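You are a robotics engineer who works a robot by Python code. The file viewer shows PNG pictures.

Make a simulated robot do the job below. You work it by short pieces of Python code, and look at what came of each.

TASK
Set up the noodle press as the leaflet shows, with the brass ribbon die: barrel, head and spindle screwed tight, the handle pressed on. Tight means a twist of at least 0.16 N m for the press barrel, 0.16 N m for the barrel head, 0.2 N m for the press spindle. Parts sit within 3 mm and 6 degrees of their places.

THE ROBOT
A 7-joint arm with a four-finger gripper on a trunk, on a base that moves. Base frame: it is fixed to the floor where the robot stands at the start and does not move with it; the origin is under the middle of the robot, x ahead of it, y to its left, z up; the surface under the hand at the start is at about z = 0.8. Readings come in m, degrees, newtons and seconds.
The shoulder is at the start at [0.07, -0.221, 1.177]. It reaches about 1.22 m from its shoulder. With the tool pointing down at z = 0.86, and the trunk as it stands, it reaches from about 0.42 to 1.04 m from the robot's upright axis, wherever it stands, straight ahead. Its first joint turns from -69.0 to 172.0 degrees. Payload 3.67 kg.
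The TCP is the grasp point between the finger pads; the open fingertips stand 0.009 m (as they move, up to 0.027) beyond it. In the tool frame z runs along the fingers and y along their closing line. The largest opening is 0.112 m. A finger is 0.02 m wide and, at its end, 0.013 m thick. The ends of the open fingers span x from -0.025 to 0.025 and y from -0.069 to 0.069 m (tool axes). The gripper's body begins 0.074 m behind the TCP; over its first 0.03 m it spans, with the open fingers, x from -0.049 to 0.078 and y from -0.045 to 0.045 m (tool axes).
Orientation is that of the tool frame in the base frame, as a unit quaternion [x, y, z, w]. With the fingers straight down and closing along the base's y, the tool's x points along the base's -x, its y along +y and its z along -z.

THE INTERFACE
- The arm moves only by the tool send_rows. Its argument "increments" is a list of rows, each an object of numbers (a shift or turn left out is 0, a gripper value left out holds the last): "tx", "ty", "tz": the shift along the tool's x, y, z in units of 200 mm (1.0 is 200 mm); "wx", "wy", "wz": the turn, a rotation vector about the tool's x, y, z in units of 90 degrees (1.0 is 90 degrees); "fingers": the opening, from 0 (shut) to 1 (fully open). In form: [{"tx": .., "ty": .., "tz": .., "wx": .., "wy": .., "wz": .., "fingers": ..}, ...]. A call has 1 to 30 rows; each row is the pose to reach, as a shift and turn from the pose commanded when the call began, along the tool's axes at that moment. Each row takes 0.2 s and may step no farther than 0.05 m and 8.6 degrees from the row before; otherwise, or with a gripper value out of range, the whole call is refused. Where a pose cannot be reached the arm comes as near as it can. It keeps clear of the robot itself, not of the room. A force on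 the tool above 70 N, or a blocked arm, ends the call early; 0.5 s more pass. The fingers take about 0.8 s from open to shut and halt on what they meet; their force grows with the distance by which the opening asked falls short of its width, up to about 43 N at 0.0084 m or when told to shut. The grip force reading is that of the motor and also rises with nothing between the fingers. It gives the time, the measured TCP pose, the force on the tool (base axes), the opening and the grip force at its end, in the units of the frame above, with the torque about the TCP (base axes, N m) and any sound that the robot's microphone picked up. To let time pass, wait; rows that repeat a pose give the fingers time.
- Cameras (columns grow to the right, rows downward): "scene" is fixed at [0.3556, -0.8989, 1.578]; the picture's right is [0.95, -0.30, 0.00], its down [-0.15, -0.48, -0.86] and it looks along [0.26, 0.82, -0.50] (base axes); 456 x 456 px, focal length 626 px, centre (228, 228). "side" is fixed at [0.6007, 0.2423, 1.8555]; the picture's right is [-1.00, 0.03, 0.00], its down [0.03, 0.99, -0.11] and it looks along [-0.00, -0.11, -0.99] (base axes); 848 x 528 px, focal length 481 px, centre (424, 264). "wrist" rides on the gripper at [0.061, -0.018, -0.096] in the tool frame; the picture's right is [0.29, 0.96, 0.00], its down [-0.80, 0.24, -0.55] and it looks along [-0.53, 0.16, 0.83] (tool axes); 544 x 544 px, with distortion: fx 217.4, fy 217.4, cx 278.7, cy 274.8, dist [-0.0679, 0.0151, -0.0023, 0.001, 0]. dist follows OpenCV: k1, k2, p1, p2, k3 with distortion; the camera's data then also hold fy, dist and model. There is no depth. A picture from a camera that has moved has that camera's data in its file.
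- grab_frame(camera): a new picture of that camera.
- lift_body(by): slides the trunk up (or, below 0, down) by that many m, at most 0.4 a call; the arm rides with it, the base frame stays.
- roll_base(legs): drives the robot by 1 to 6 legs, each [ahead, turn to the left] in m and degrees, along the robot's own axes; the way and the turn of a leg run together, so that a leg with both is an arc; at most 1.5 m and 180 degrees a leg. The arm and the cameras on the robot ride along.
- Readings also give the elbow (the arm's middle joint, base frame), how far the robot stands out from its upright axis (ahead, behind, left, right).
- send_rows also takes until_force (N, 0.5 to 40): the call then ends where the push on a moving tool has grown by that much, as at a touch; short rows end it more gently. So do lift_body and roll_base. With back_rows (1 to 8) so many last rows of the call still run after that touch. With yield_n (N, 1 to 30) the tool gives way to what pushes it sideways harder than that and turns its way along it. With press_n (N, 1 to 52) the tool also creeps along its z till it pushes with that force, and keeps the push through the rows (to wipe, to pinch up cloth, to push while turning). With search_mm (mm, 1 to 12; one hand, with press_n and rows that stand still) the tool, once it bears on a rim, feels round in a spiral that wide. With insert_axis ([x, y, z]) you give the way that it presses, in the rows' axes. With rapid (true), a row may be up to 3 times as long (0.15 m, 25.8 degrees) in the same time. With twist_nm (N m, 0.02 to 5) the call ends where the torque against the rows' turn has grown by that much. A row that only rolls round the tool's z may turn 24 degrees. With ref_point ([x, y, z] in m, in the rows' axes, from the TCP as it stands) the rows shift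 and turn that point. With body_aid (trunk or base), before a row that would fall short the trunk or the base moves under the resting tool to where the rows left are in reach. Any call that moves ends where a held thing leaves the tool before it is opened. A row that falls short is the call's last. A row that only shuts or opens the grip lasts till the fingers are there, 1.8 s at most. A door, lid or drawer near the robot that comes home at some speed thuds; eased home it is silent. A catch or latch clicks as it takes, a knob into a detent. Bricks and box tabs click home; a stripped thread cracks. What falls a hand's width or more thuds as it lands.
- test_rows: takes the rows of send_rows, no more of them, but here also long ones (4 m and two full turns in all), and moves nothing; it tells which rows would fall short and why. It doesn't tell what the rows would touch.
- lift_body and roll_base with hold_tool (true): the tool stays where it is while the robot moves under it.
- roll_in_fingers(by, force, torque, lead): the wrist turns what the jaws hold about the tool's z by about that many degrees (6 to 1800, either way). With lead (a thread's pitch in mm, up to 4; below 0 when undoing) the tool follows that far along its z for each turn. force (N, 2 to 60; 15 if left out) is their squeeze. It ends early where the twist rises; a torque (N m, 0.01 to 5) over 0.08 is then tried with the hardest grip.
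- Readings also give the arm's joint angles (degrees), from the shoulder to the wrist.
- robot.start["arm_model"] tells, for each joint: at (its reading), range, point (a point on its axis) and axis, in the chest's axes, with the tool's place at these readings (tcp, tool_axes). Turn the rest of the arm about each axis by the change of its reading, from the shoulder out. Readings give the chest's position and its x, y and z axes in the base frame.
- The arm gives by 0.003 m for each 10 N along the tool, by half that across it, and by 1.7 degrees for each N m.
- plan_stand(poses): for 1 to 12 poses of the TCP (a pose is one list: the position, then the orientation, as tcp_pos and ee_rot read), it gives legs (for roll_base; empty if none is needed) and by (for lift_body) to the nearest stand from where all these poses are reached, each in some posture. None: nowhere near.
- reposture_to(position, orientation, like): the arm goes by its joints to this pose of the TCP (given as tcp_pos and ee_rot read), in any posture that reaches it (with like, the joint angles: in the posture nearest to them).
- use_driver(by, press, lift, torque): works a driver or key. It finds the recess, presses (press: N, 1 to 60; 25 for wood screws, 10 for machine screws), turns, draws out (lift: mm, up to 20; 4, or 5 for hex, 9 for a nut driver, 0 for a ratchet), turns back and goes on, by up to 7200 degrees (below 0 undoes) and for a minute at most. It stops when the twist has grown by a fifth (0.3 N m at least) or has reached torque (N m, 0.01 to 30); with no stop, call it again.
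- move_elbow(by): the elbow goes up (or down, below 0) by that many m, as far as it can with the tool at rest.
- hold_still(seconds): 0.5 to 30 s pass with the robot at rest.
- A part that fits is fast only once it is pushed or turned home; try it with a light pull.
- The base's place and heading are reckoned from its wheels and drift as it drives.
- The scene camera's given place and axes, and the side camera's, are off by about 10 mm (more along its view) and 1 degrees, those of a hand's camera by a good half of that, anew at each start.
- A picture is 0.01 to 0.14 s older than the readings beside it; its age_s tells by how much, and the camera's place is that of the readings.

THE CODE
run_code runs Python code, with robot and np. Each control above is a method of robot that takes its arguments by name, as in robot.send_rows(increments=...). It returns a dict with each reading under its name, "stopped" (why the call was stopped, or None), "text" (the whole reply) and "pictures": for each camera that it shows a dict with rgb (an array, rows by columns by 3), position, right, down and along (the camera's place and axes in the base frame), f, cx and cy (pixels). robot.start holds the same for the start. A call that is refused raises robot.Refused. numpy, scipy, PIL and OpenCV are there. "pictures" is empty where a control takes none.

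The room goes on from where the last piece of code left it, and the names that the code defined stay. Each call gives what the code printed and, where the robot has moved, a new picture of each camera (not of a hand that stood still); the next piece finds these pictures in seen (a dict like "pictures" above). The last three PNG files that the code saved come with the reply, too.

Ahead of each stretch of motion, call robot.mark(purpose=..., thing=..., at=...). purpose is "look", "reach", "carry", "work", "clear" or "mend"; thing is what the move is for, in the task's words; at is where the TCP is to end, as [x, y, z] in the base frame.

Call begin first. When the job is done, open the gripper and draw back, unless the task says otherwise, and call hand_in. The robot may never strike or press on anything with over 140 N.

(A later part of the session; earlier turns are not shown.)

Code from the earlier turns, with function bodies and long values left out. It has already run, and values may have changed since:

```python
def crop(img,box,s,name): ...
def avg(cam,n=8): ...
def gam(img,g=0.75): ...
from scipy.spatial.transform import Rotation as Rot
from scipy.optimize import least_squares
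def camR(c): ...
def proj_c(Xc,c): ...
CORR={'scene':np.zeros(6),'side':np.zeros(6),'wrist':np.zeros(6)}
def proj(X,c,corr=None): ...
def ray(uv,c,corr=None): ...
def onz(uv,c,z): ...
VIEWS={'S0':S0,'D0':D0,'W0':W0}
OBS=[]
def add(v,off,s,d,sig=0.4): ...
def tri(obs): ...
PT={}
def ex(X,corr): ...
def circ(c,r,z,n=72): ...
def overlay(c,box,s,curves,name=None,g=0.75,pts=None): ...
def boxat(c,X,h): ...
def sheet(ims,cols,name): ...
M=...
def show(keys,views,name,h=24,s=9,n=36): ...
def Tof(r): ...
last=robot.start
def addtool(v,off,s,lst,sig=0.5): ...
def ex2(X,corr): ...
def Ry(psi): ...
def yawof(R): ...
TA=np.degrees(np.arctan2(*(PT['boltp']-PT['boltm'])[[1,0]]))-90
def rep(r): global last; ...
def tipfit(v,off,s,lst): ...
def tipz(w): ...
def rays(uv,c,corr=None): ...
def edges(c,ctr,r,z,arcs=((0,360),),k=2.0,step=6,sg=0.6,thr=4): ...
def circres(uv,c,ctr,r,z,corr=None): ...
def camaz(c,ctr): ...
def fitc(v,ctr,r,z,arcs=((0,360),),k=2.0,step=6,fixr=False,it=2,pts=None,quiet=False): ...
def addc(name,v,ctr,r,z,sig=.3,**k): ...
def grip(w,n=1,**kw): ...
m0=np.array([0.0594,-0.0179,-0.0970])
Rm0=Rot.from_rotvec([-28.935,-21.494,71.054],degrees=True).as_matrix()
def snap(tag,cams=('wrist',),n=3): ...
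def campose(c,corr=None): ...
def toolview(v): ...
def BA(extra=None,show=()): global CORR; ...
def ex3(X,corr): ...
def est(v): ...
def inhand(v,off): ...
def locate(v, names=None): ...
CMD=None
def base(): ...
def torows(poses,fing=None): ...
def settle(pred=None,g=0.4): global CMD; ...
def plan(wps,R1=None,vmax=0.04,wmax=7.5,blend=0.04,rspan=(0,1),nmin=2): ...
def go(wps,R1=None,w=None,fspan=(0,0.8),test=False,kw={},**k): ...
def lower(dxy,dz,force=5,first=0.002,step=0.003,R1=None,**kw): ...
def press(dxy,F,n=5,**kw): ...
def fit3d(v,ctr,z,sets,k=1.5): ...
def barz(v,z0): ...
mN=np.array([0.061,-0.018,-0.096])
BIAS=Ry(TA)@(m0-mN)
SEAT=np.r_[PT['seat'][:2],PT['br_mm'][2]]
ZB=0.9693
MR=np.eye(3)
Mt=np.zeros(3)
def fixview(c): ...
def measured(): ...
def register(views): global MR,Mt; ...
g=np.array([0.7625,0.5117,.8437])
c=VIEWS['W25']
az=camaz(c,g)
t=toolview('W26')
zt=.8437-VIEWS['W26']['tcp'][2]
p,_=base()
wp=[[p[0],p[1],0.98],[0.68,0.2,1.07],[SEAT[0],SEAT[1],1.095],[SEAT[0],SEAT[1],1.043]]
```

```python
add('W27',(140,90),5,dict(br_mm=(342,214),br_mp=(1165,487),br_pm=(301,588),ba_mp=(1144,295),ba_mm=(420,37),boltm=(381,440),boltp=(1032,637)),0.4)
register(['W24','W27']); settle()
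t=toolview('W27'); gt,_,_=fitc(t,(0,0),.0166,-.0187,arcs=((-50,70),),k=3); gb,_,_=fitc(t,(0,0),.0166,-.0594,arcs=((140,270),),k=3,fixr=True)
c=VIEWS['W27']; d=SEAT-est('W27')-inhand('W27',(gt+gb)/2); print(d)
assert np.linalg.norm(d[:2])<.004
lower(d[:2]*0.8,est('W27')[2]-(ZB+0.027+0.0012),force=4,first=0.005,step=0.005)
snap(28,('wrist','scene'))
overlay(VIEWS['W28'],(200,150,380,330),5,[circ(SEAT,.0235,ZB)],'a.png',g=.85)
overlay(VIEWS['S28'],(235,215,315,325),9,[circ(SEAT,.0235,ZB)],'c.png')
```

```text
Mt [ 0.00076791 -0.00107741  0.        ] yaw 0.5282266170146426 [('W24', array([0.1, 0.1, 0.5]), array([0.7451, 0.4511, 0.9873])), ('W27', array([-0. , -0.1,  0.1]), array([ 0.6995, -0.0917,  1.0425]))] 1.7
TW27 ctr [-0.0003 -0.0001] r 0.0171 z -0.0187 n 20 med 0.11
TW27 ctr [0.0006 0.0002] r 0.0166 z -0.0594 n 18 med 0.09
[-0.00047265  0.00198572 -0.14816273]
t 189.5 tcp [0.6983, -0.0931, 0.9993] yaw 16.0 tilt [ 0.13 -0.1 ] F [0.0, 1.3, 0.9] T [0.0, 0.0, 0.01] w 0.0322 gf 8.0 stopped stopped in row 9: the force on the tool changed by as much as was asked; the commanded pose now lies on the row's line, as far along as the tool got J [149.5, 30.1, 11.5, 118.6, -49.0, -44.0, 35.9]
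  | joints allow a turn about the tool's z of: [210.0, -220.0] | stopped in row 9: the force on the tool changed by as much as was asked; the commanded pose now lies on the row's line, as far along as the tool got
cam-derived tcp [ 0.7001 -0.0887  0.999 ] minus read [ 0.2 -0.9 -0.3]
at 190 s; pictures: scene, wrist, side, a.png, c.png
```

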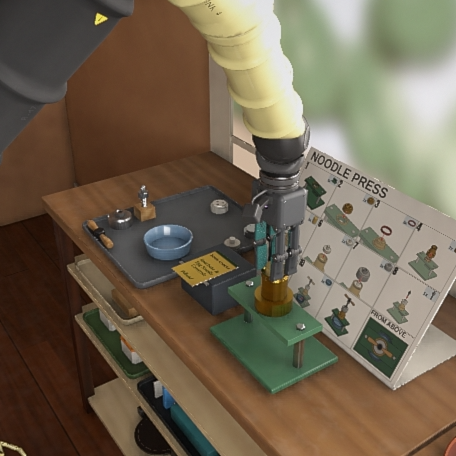

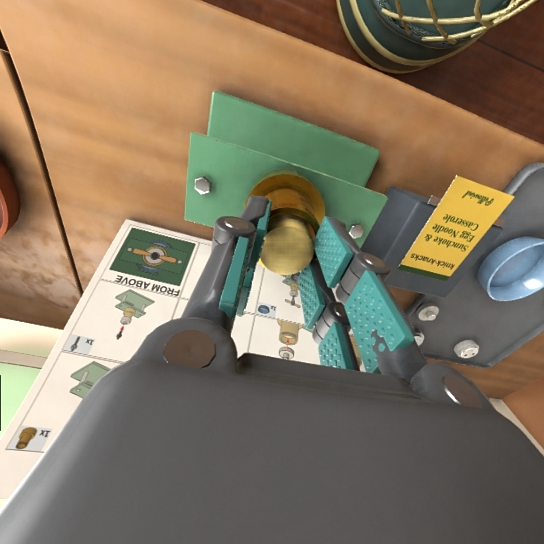

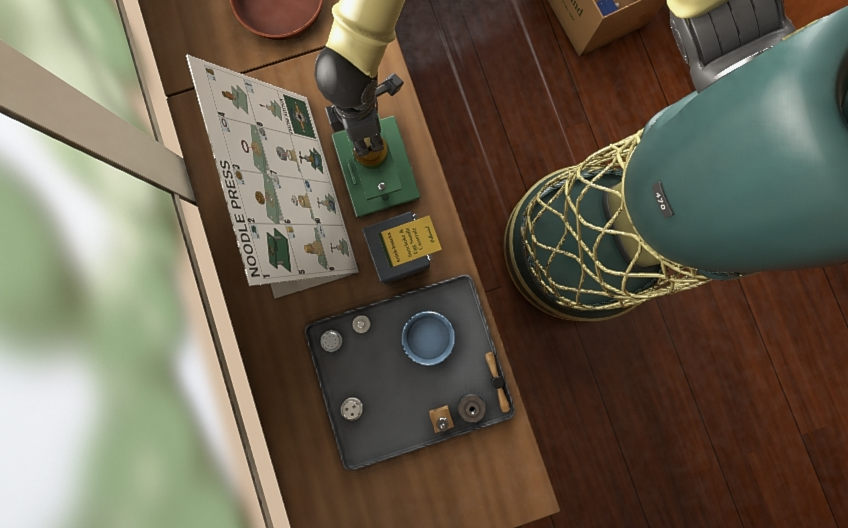

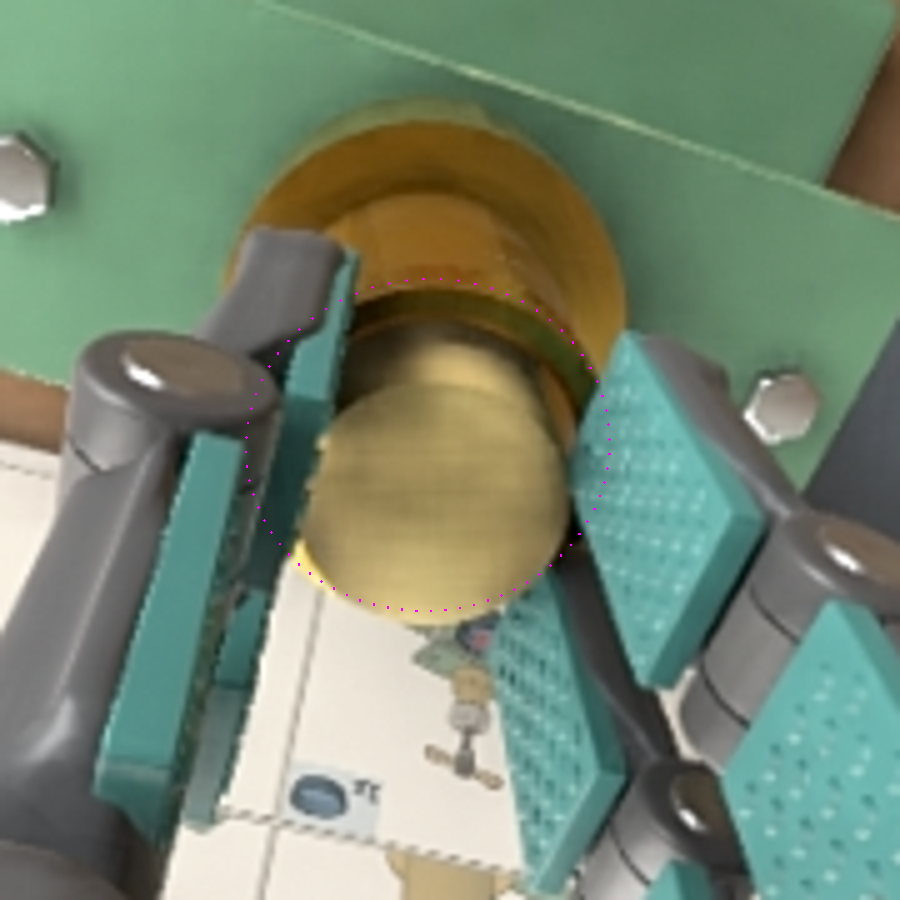

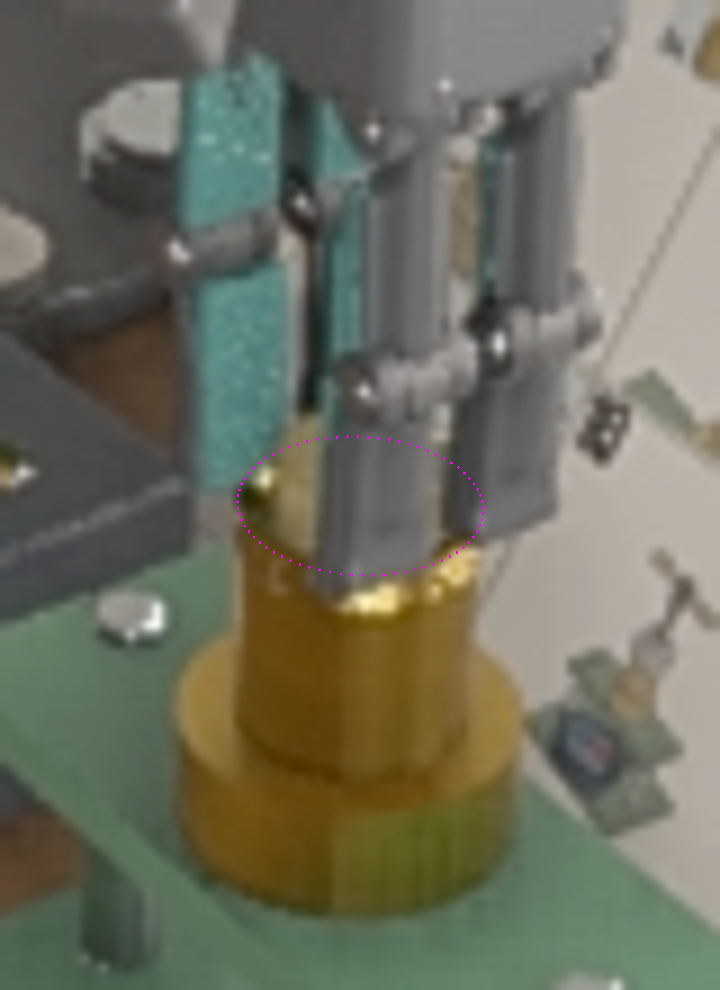

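```python
p,_=base()
robot.mark(purpose='clear',thing='dough',at=[p[0],p[1],1.04])
grip(0.042)
snap(29)
overlay(VIEWS['W29'],(200,150,380,330),4,[circ(SEAT,.0167,.955)],'b.png',g=.7)
g=PT['knob']
robot.mark(purpose='reach',thing='piston',at=[g[0],g[1],0.841])
wp=[[p[0],p[1],1.045],[0.69,0.12,1.02],[g[0],g[1],0.96],[g[0],g[1],0.872]]
go(wp,Ry(TA),w=0.034,fspan=(0.3,0.7),blend=[0.03,0.08,0.06]); print(last['elbow'])
snap(30,('wrist','scene','side'))
c=VIEWS['W30']
overlay(c,(210,150,360,300),7,[circ(g,.0065,g[2]),circ(g,.0185,.811)],'a.png',g=.85)
sheet([overlay(VIEWS['S30'],(245,245,305,305),10,[circ(SEAT,.0167,.955,36)]),overlay(VIEWS['D30'],(345,120,395,170),12,[circ(SEAT,.0167,.955,36)])],2,'c.png')
```

```text
t 190.1 tcp [0.6986, -0.0935, 0.9983] yaw 16.0 tilt [ 0.02 -0.11] F [0.3, -0.3, 0.4] T [0.02, -0.03, 0.0] w 0.0418 gf 0.1 stopped None J [149.4, 30.0, 11.6, 118.6, -48.9, -44.0, 36.0]
  | mean force: [-0.08, -0.31, 0.68] | joints allow a turn about the tool's z of: [210.0, -220.0]
cam-derived tcp [ 0.6994 -0.089   0.9981] minus read [-0.8 -0.8 -0.2]
t 193.9 tcp [0.7349, 0.256, 0.8714] yaw 15.9 tilt [0.34 0.05] F [-0.3, -0.7, -0.6] T [0.01, -0.01, -0.01] w 0.0344 gf 0.1 stopped None J [123.1, 0.4, 28.6, 91.2, -37.7, -41.7, 47.8]
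  | joints allow a turn about the tool's z of: [130.0, -240.0]
  track err mm [0.4 0.5 1.5] deg [ 0.04 -0.31 -0.  ]
[0.5636, -0.0374, 1.4341]
cam-derived tcp [0.7342 0.2622 0.8735] minus read [0.9 0.5 2.1]
at 194 s; pictures: scene, wrist, side, b.png, a.png, c.png
```

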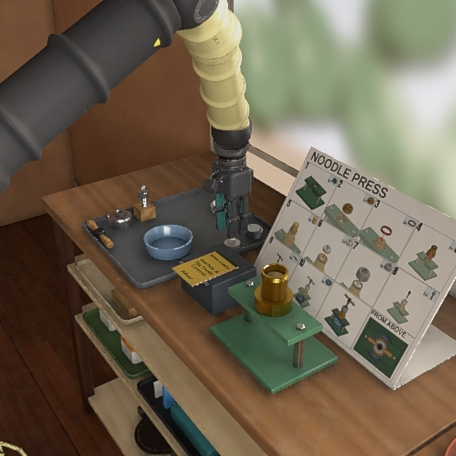

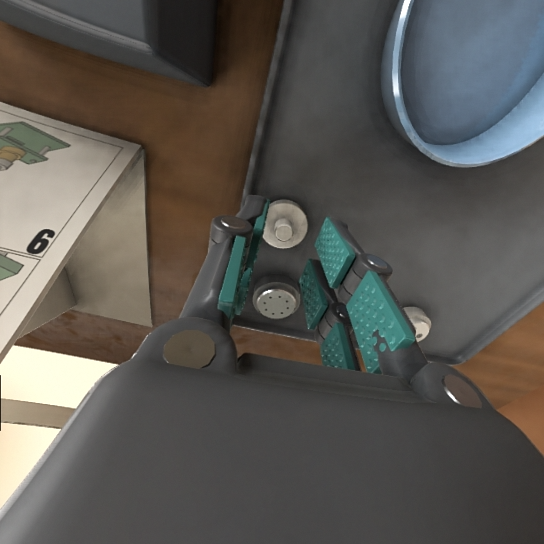

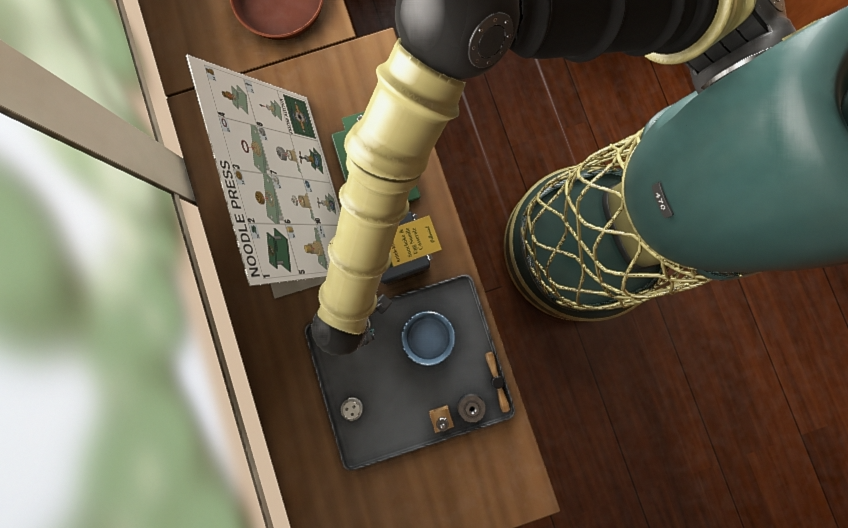

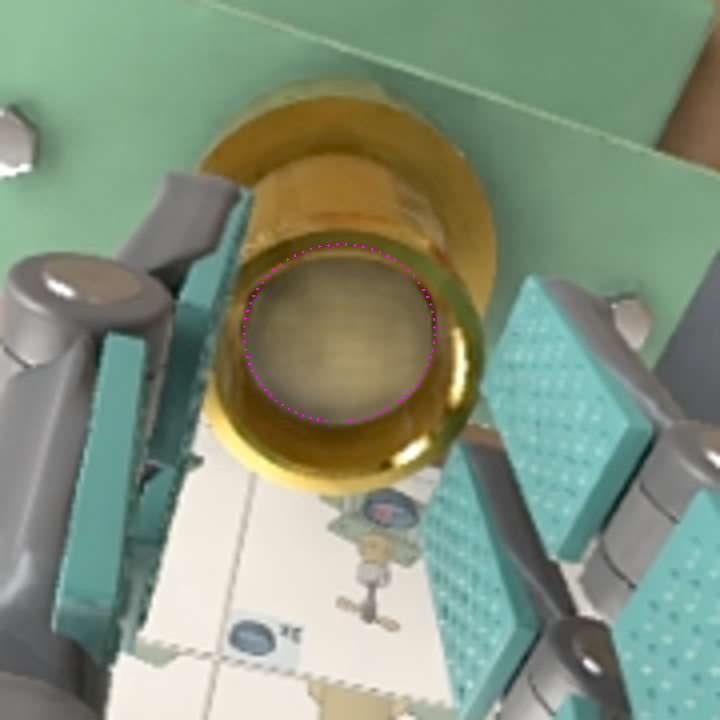

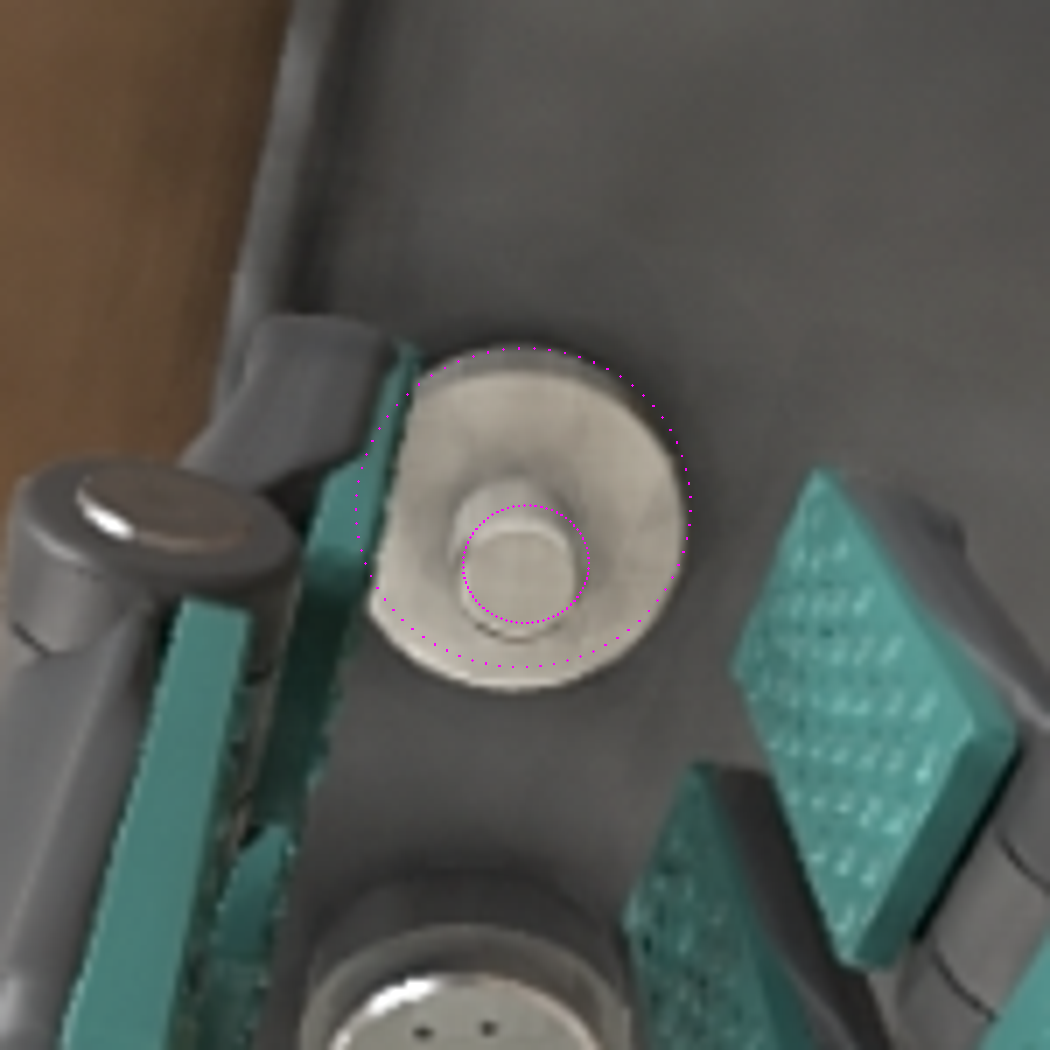

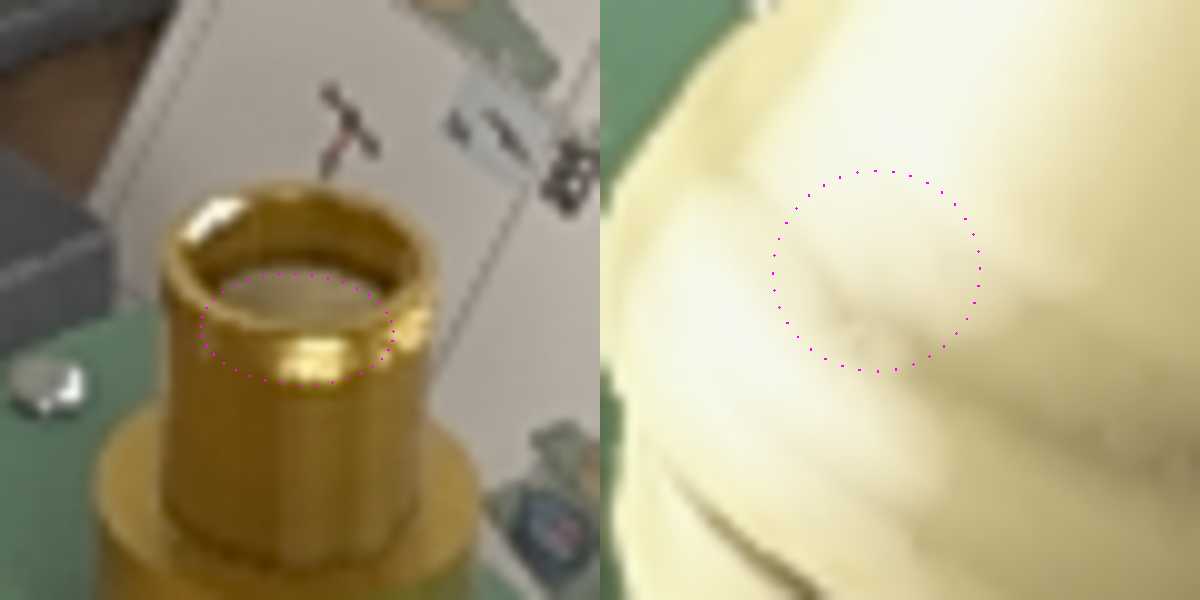

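```python
def multifit(items,x0):
    # items: (view, edge points, fn(x)->(ctr,r,z))
    s=least_squares(lambda x:np.concatenate([circres(uv,VIEWS[v],*fn(x)) for v,uv,fn in items]),x0,loss='soft_l1',f_scale=.2,x_scale=.001)
    print(np.round(s.x,4),np.median(abs(s.fun)).round(2)); return s.x
x=np.array([*g[:2],.0183,.8125])
for k in(3,1.2):
    it=[]
    for v in('W1','W9','W16','W24','W3'):
        az=camaz(VIEWS[v],g); arcs=((az-100,az+100),) if v!='W1' else ((az-100,az+20),)
        it.append((v,edges(VIEWS[v],x[:2],x[2],x[3],arcs,k),lambda x:(x[:2],x[2],x[3])))
    x=multifit(it,x)
zd=x[3]; rd=x[2]
add('W30',(210,150),7,dict(knob=(519,581)),0.3)
az=camaz(VIEWS['W30'],g)
for z in(zd,zd+.001,zd+.002): fitc('W30',(g[0]+.002,g[1]),rd,z,arcs=((az-110,az+30),(az+130,az+260)),k=3)
M['knob']=[(rd,.803),(rd,zd),(.0065,zd),(.0065,g[2]-.001)]
show(['knob'],['W9','W16'],'a.png',h=40,s=8,n=72)
print(est('W30'),CMD[0],last['tcp_pos'])
```

```text
[0.7349 0.2611 0.0186 0.8111] 0.24
[0.7348 0.2613 0.0186 0.8114] 0.22
W30 ctr [0.7357 0.2611] r 0.0198 z 0.8114 n 42 med 0.39
W30 ctr [0.7359 0.2617] r 0.0189 z 0.8124 n 37 med 0.13
W30 ctr [0.7357 0.2619] r 0.0185 z 0.8134 n 44 med 0.07
[0.73417894 0.26219549 0.87351228] [0.73392983 0.26190393 0.87260491] [0.7349, 0.256, 0.8714]
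at 194 s; pictures: a.png
```

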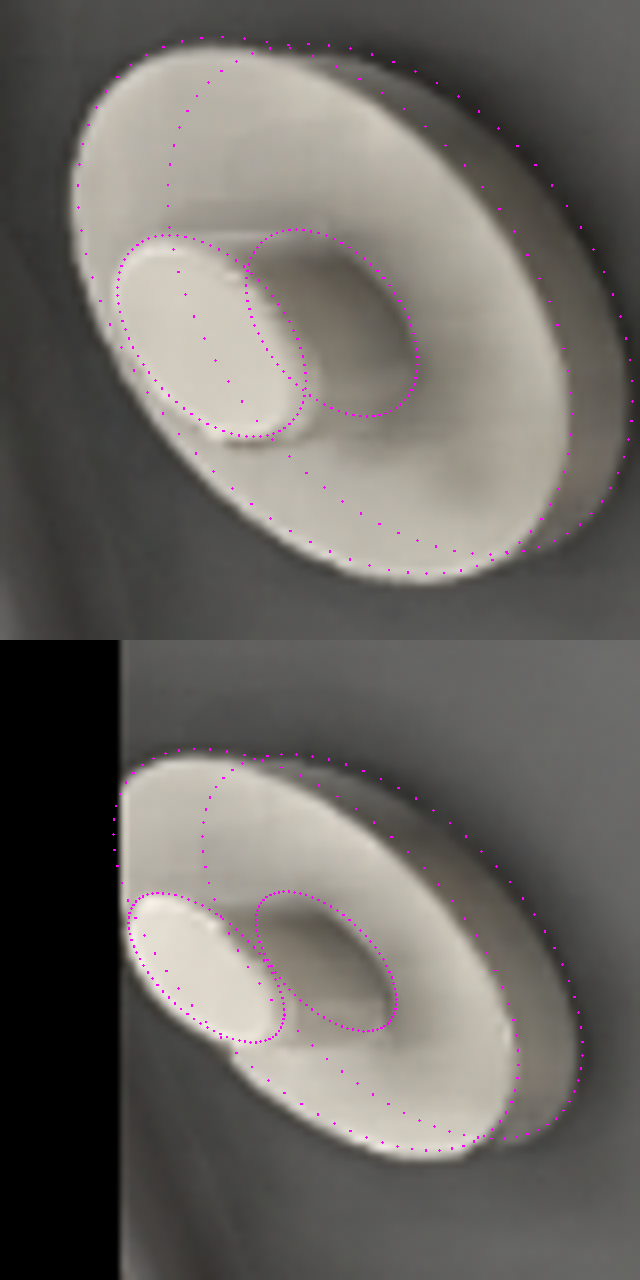

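```python
p,_=base()
go([[p[0]+.0015,p[1]-.0003,p[2]-.031]],Ry(TA),vmax=0.012)
snap(31)
t=toolview('W31')
for z in(-.028,-.029,-.030): fitc(t,(0,0),.0185,z,arcs=((-60,60),(140,250)),k=3)
overlay(VIEWS[t],(200,160,380,320),5,[circ((0,0),.0185,-.029),circ((0,0),.0065,-.017)],'a.png',g=.85)
```

```text
t 195.3 tcp [0.7378, 0.2567, 0.8416] yaw 15.9 tilt [-0.37  0.18] F [1.0, 0.6, 3.0] T [-0.07, 0.03, 0.02] w 0.0344 gf 0.4 stopped None J [120.0, 0.3, 28.5, 89.8, -39.2, -40.7, 48.4]
  | joints allow a turn about the tool's z of: [130.0, -240.0]
  track err mm [ 1.   0.8 -0.9] deg [ 0.05  0.3  -0.  ]
cam-derived tcp [0.7364 0.2626 0.8408] minus read [ 0.2  0.2 -0.8]
TW31 ctr [-0.0014 -0.0004] r 0.0185 z -0.0280 n 37 med 0.12
TW31 ctr [-0.0009 -0.0003] r 0.0187 z -0.0290 n 37 med 0.10
TW31 ctr [-0.0005 -0.0001] r 0.0188 z -0.0300 n 37 med 0.11
at 195 s; pictures: scene, wrist, side, a.png
```

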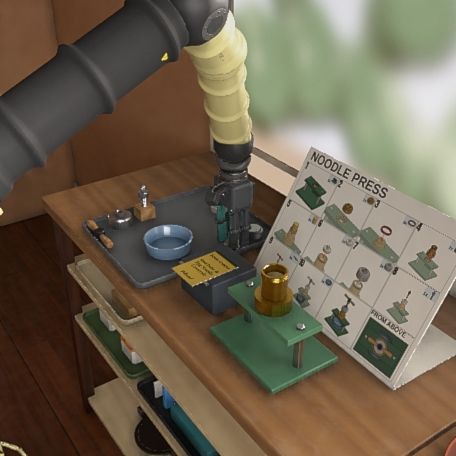

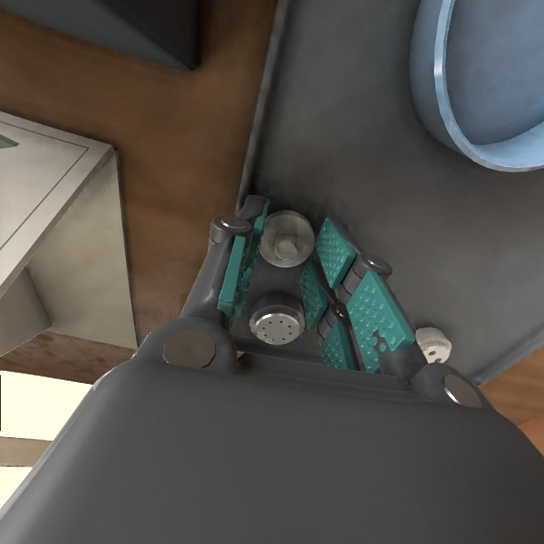

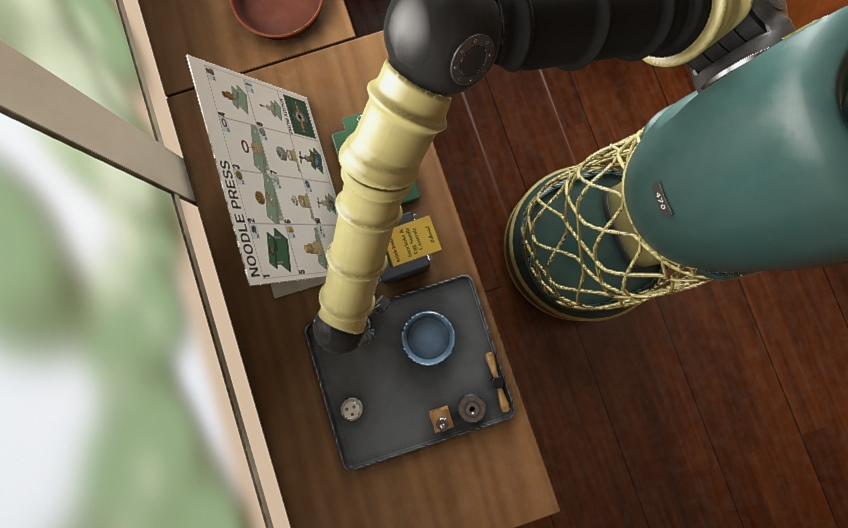

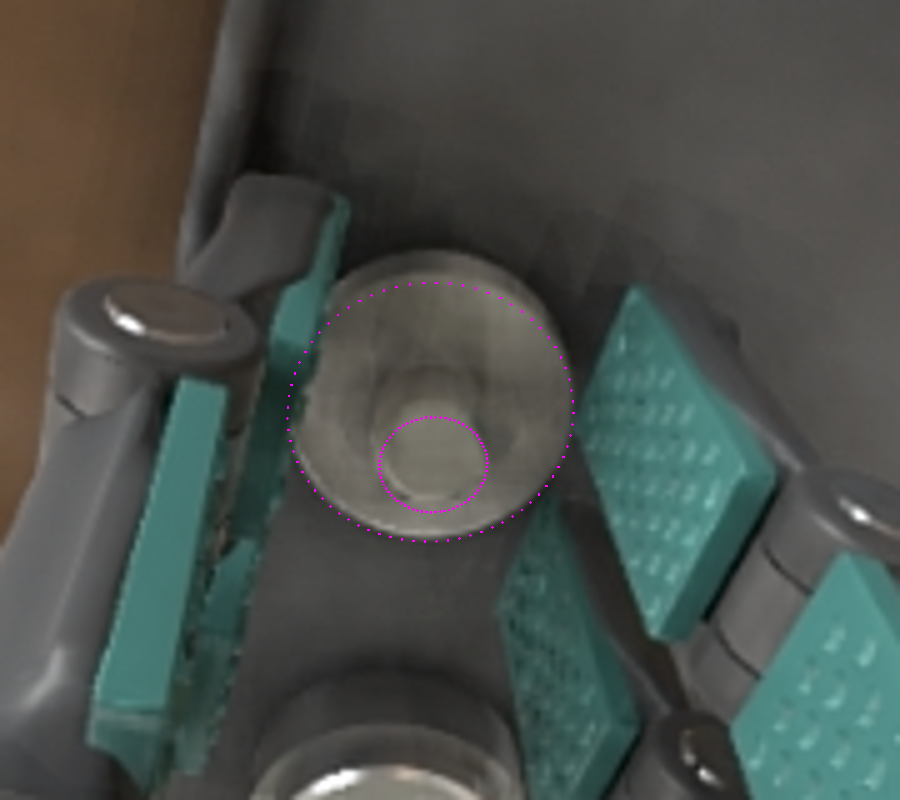

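```python
grip(0.0055)
snap(32,('wrist','scene'))
t=toolview('W32')
overlay(VIEWS[t],(200,160,380,320),6,[circ((0,0),.0185,-.0285)],'a.png',g=.7)
overlay(VIEWS['S32'],(205,205,265,265),12,[],'c.png')
```

```text
t 196.0 tcp [0.7378, 0.2568, 0.8419] yaw 15.9 tilt [-0.37  0.18] F [-0.5, -0.1, 3.1] T [0.01, -0.03, 0.02] w 0.0092 gf 16.1 stopped None J [120.0, 0.3, 28.5, 89.8, -39.2, -40.8, 48.4]
  | mean force: [0.12, -1.0, 2.9] | joints allow a turn about the tool's z of: [130.0, -240.0]
cam-derived tcp [0.7365 0.2625 0.8411] minus read [ 0.3  0.  -0.8]
at 196 s; pictures: scene, wrist, side, a.png, c.png
```

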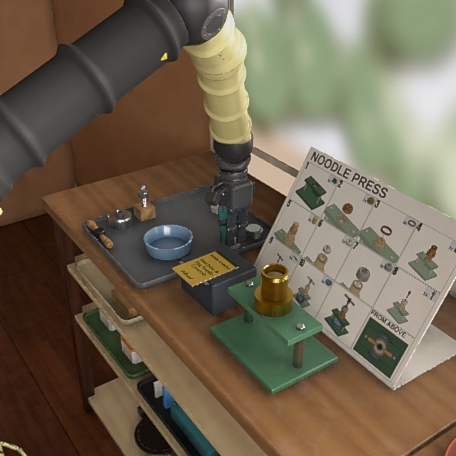

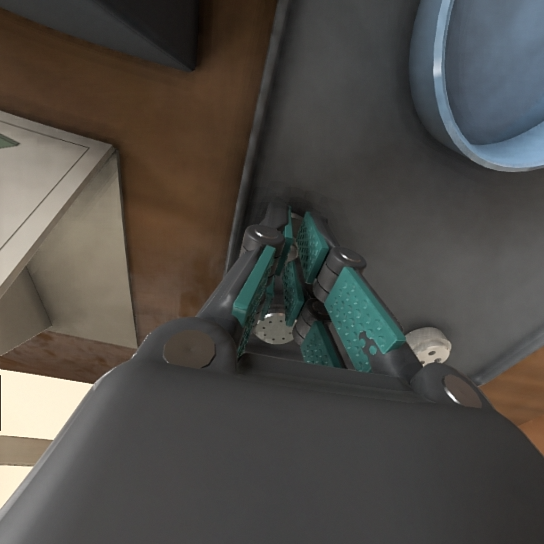

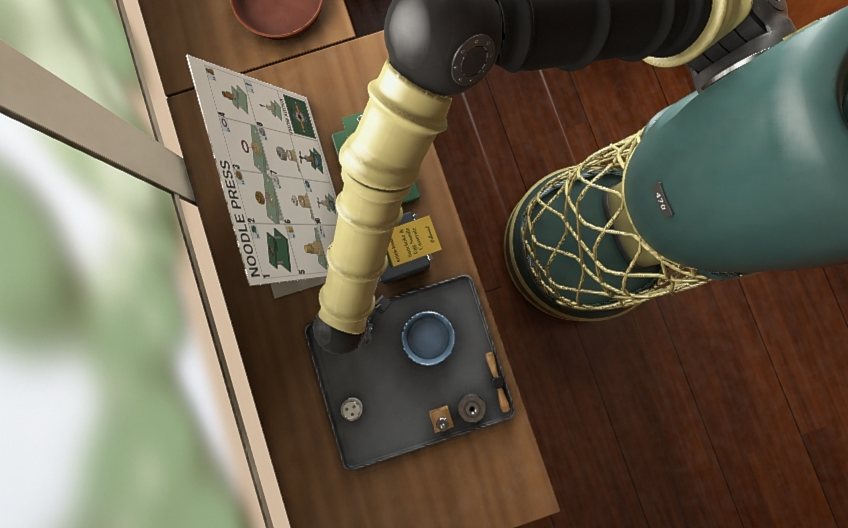

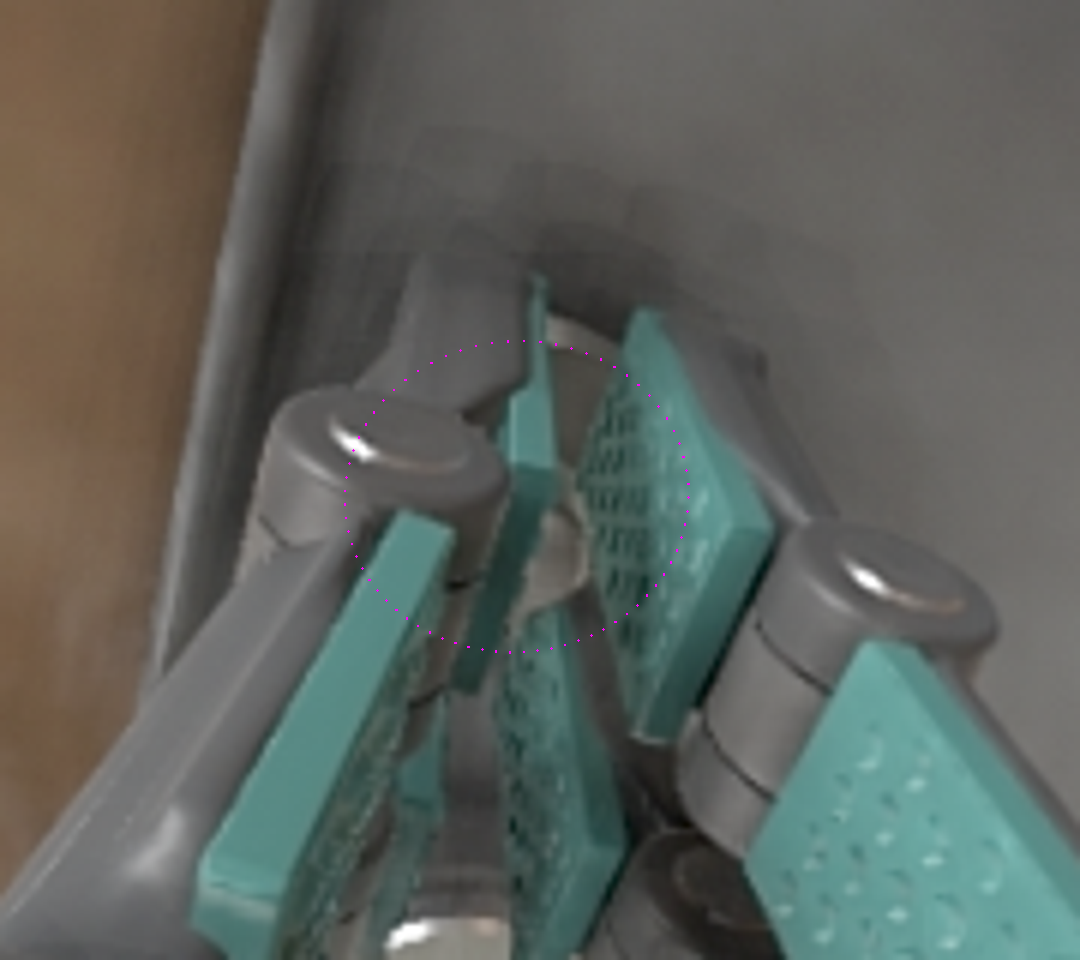

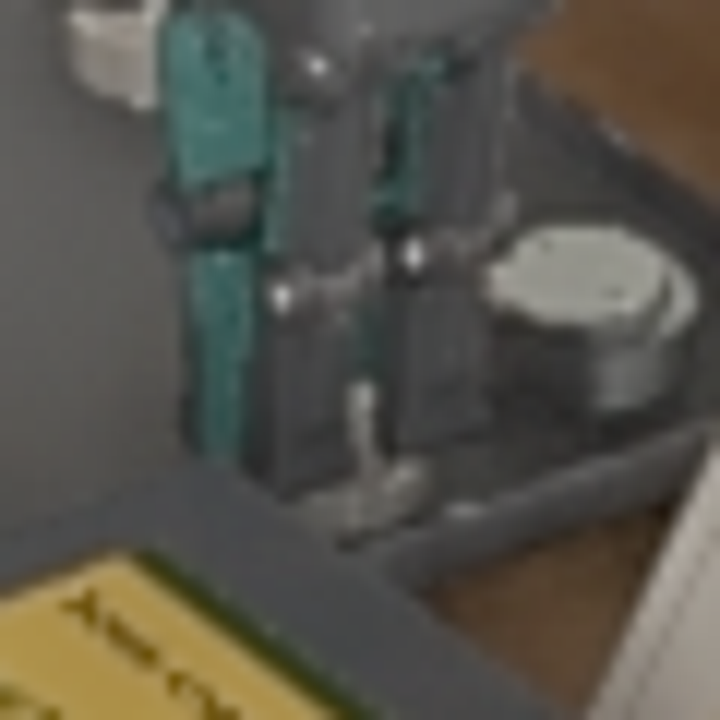

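```python
p,_=base()
robot.mark(purpose='carry',thing='piston',at=[SEAT[0],SEAT[1],0.995])
wp=[[p[0],p[1],0.96],[0.69,0.11,1.045],[SEAT[0],SEAT[1],1.07],[SEAT[0],SEAT[1],1.017]]
go(wp,Ry(TA),blend=[0.07,0.08,0.035]); print(last['elbow'])
snap(33,('wrist','scene'))
overlay(VIEWS['W33'],(140,80,420,320),5,[circ(SEAT,.0235,ZB),circ(SEAT,.0338,ZB-.0478)],'a.png',pts=[PT[k] for k in('br_mm','br_mp','br_pm','boltm','boltp','ba_mp','ba_mm')],g=.85)
overlay(VIEWS['S33'],(235,215,315,325),9,[circ(SEAT,.0235,ZB),circ(est('W33'),.0185,est('W33')[2]-.037,36)],'c.png')
```

```text
t 199.8 tcp [0.6964, -0.0955, 1.0166] yaw 15.9 tilt [-0.15  0.21] F [-0.8, -1.2, -0.2] T [0.02, 0.03, -0.01] w 0.0088 gf 15.2 stopped None J [151.2, 31.0, 12.0, 118.7, -48.4, -46.1, 35.6]
  | joints allow a turn about the tool's z of: [210.0, -220.0]
  track err mm [-1.  -1.  -0.5] deg [ 0.19  0.04 -0.08]
[0.4488, -0.3664, 1.5536]
cam-derived tcp [ 0.6982 -0.0907  1.0165] minus read [ 0.2 -0.5 -0.1]
at 200 s; pictures: scene, wrist, side, a.png, c.png
```

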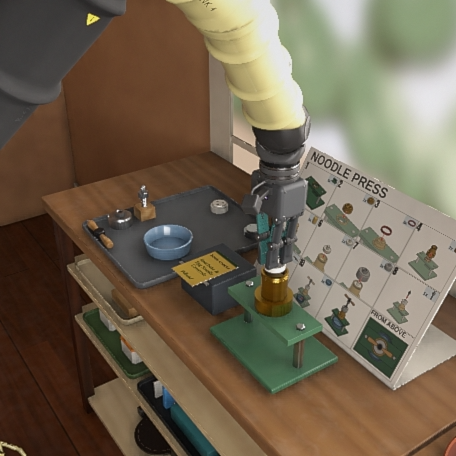

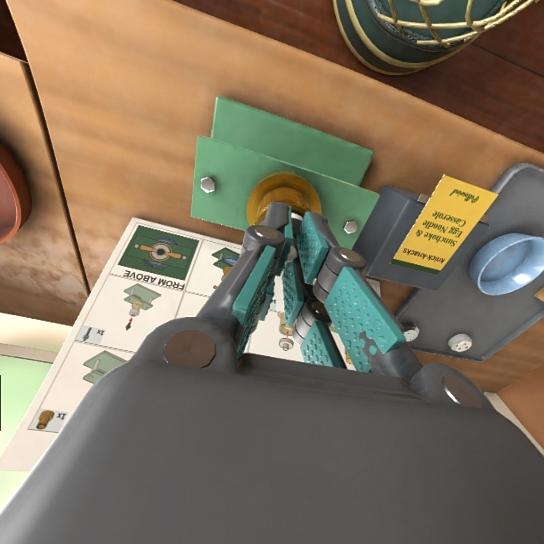

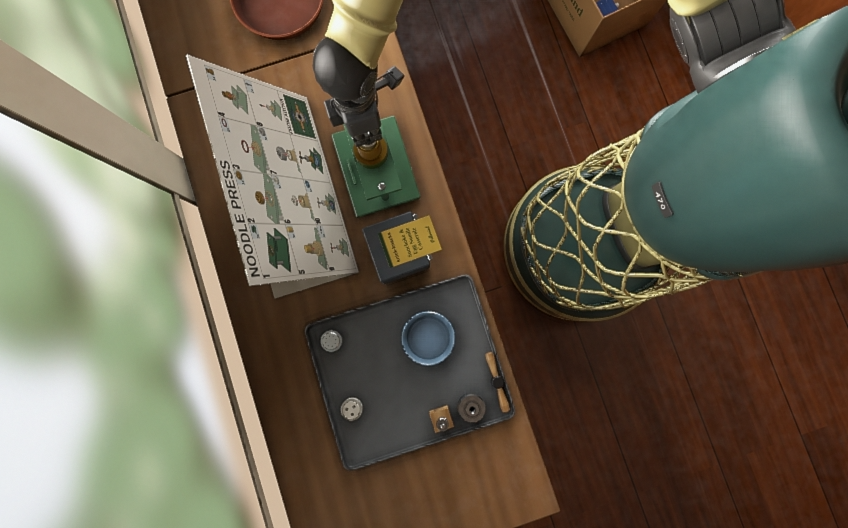

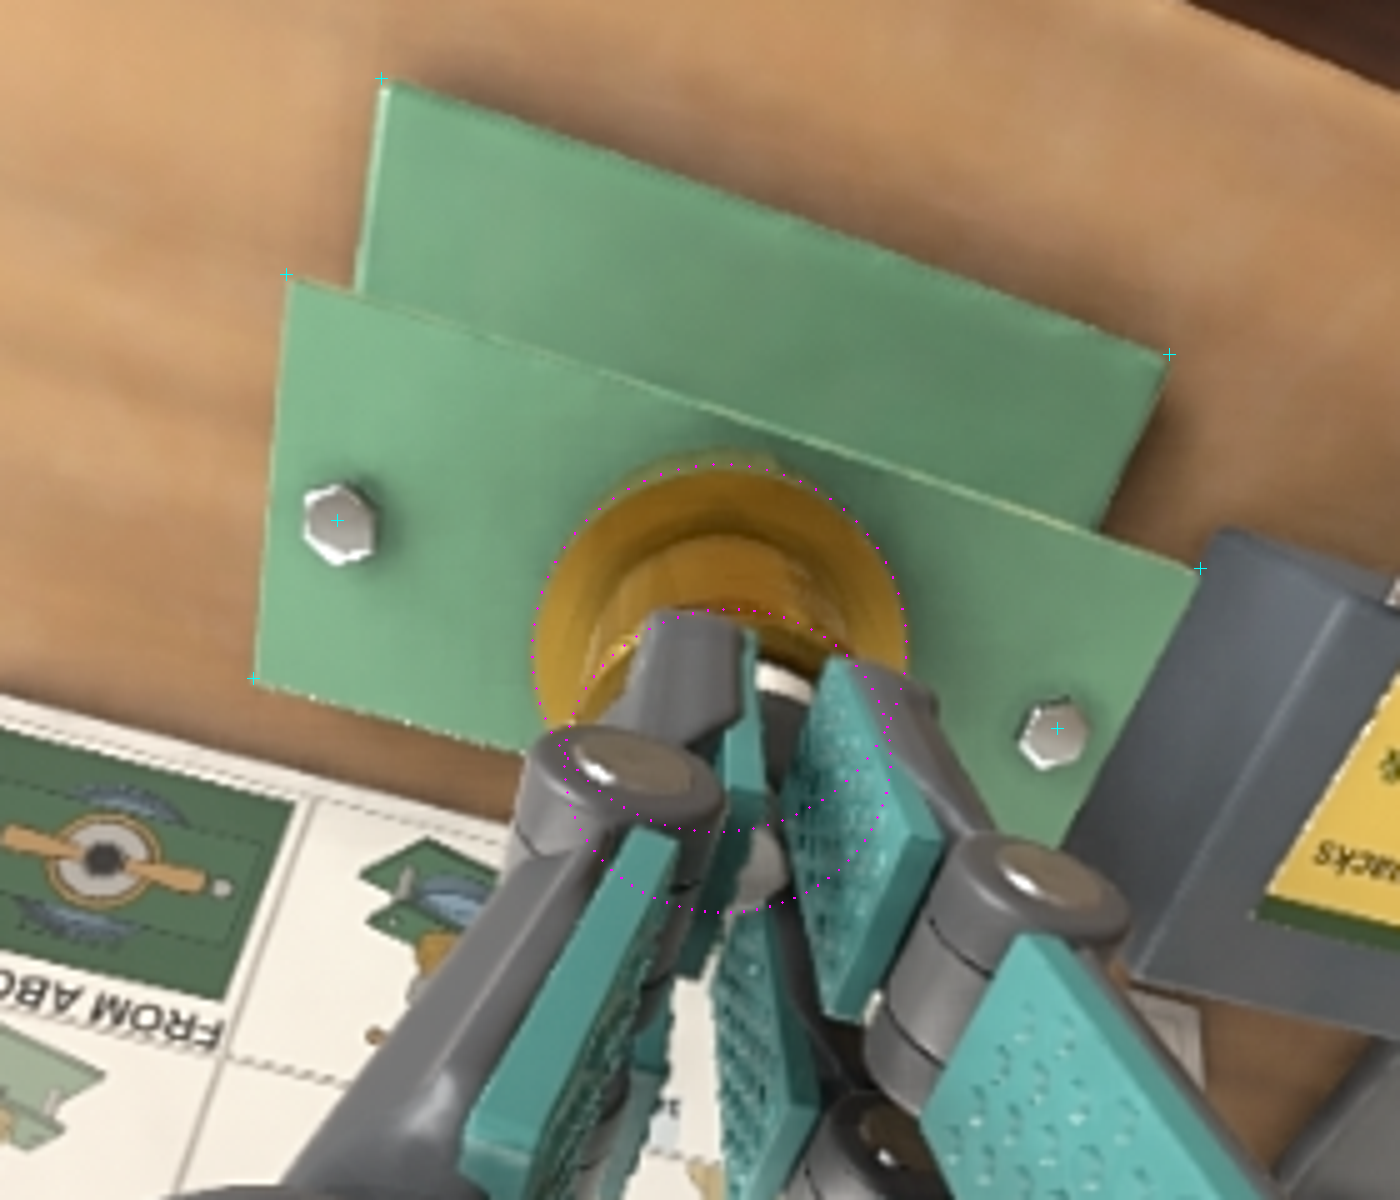

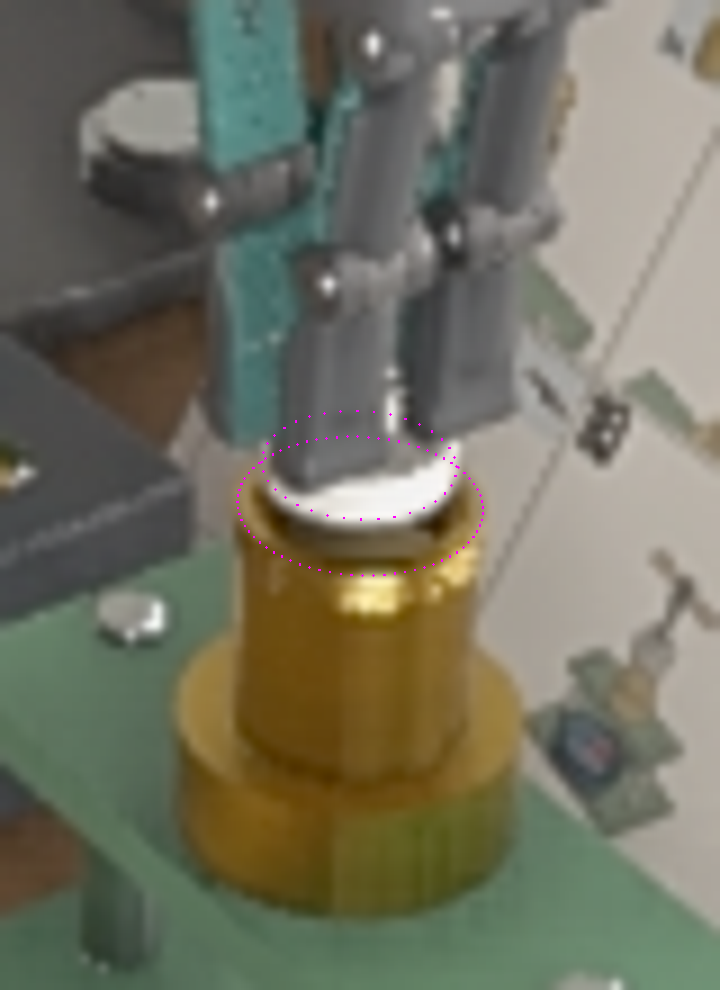

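```python
add('W33',(140,80),5,dict(br_mm=(287,276),br_mp=(1201,571),br_pm=(253,683),ba_mp=(1168,357),ba_mm=(386,79),boltm=(337,525),boltp=(1053,735)),0.4)
locate('W33'); c=VIEWS['W33']
d=SEAT-est('W33')-c['R'][:,2]*[.037,.037,0]; print(d)
lower(d[:2]*0.6,0.024,force=7,first=0.003,step=0.003)
snap(34,('wrist','scene'))
overlay(VIEWS['W34'],(200,150,380,330),5,[circ(SEAT,.0235,ZB)],'a.png',g=.85)
overlay(VIEWS['S34'],(235,215,315,325),9,[circ(SEAT,.0235,ZB)],'c.png')
```

```text
W33 nuis [-0.5 -0.2 -0.2] [-0.03 -0.01  0.09] est [ 0.6977 -0.0909  1.0163] res 2.0
[ 0.00152863  0.00109092 -0.12191375]
t 202.1 tcp [0.6989, -0.0953, 0.9972] yaw 15.9 tilt [-0.15  0.21] F [0.9, 0.4, 1.2] T [-0.03, 0.0, -0.01] w 0.0088 gf 15.3 stopped stopped in row 8: the force on the tool changed by as much as was asked; the commanded pose now lies on the row's line, as far along as the tool got J [149.4, 30.3, 11.5, 118.6, -48.9, -44.0, 35.8]
  | joints allow a turn about the tool's z of: [210.0, -220.0] | stopped in row 8: the force on the tool changed by as much as was asked; the commanded pose now lies on the row's line, as far along as the tool got
cam-derived tcp [ 0.6999 -0.0908  0.9984] minus read [-0.6 -0.9  1.2]
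at 202 s; pictures: scene, wrist, side, a.png, c.png
```

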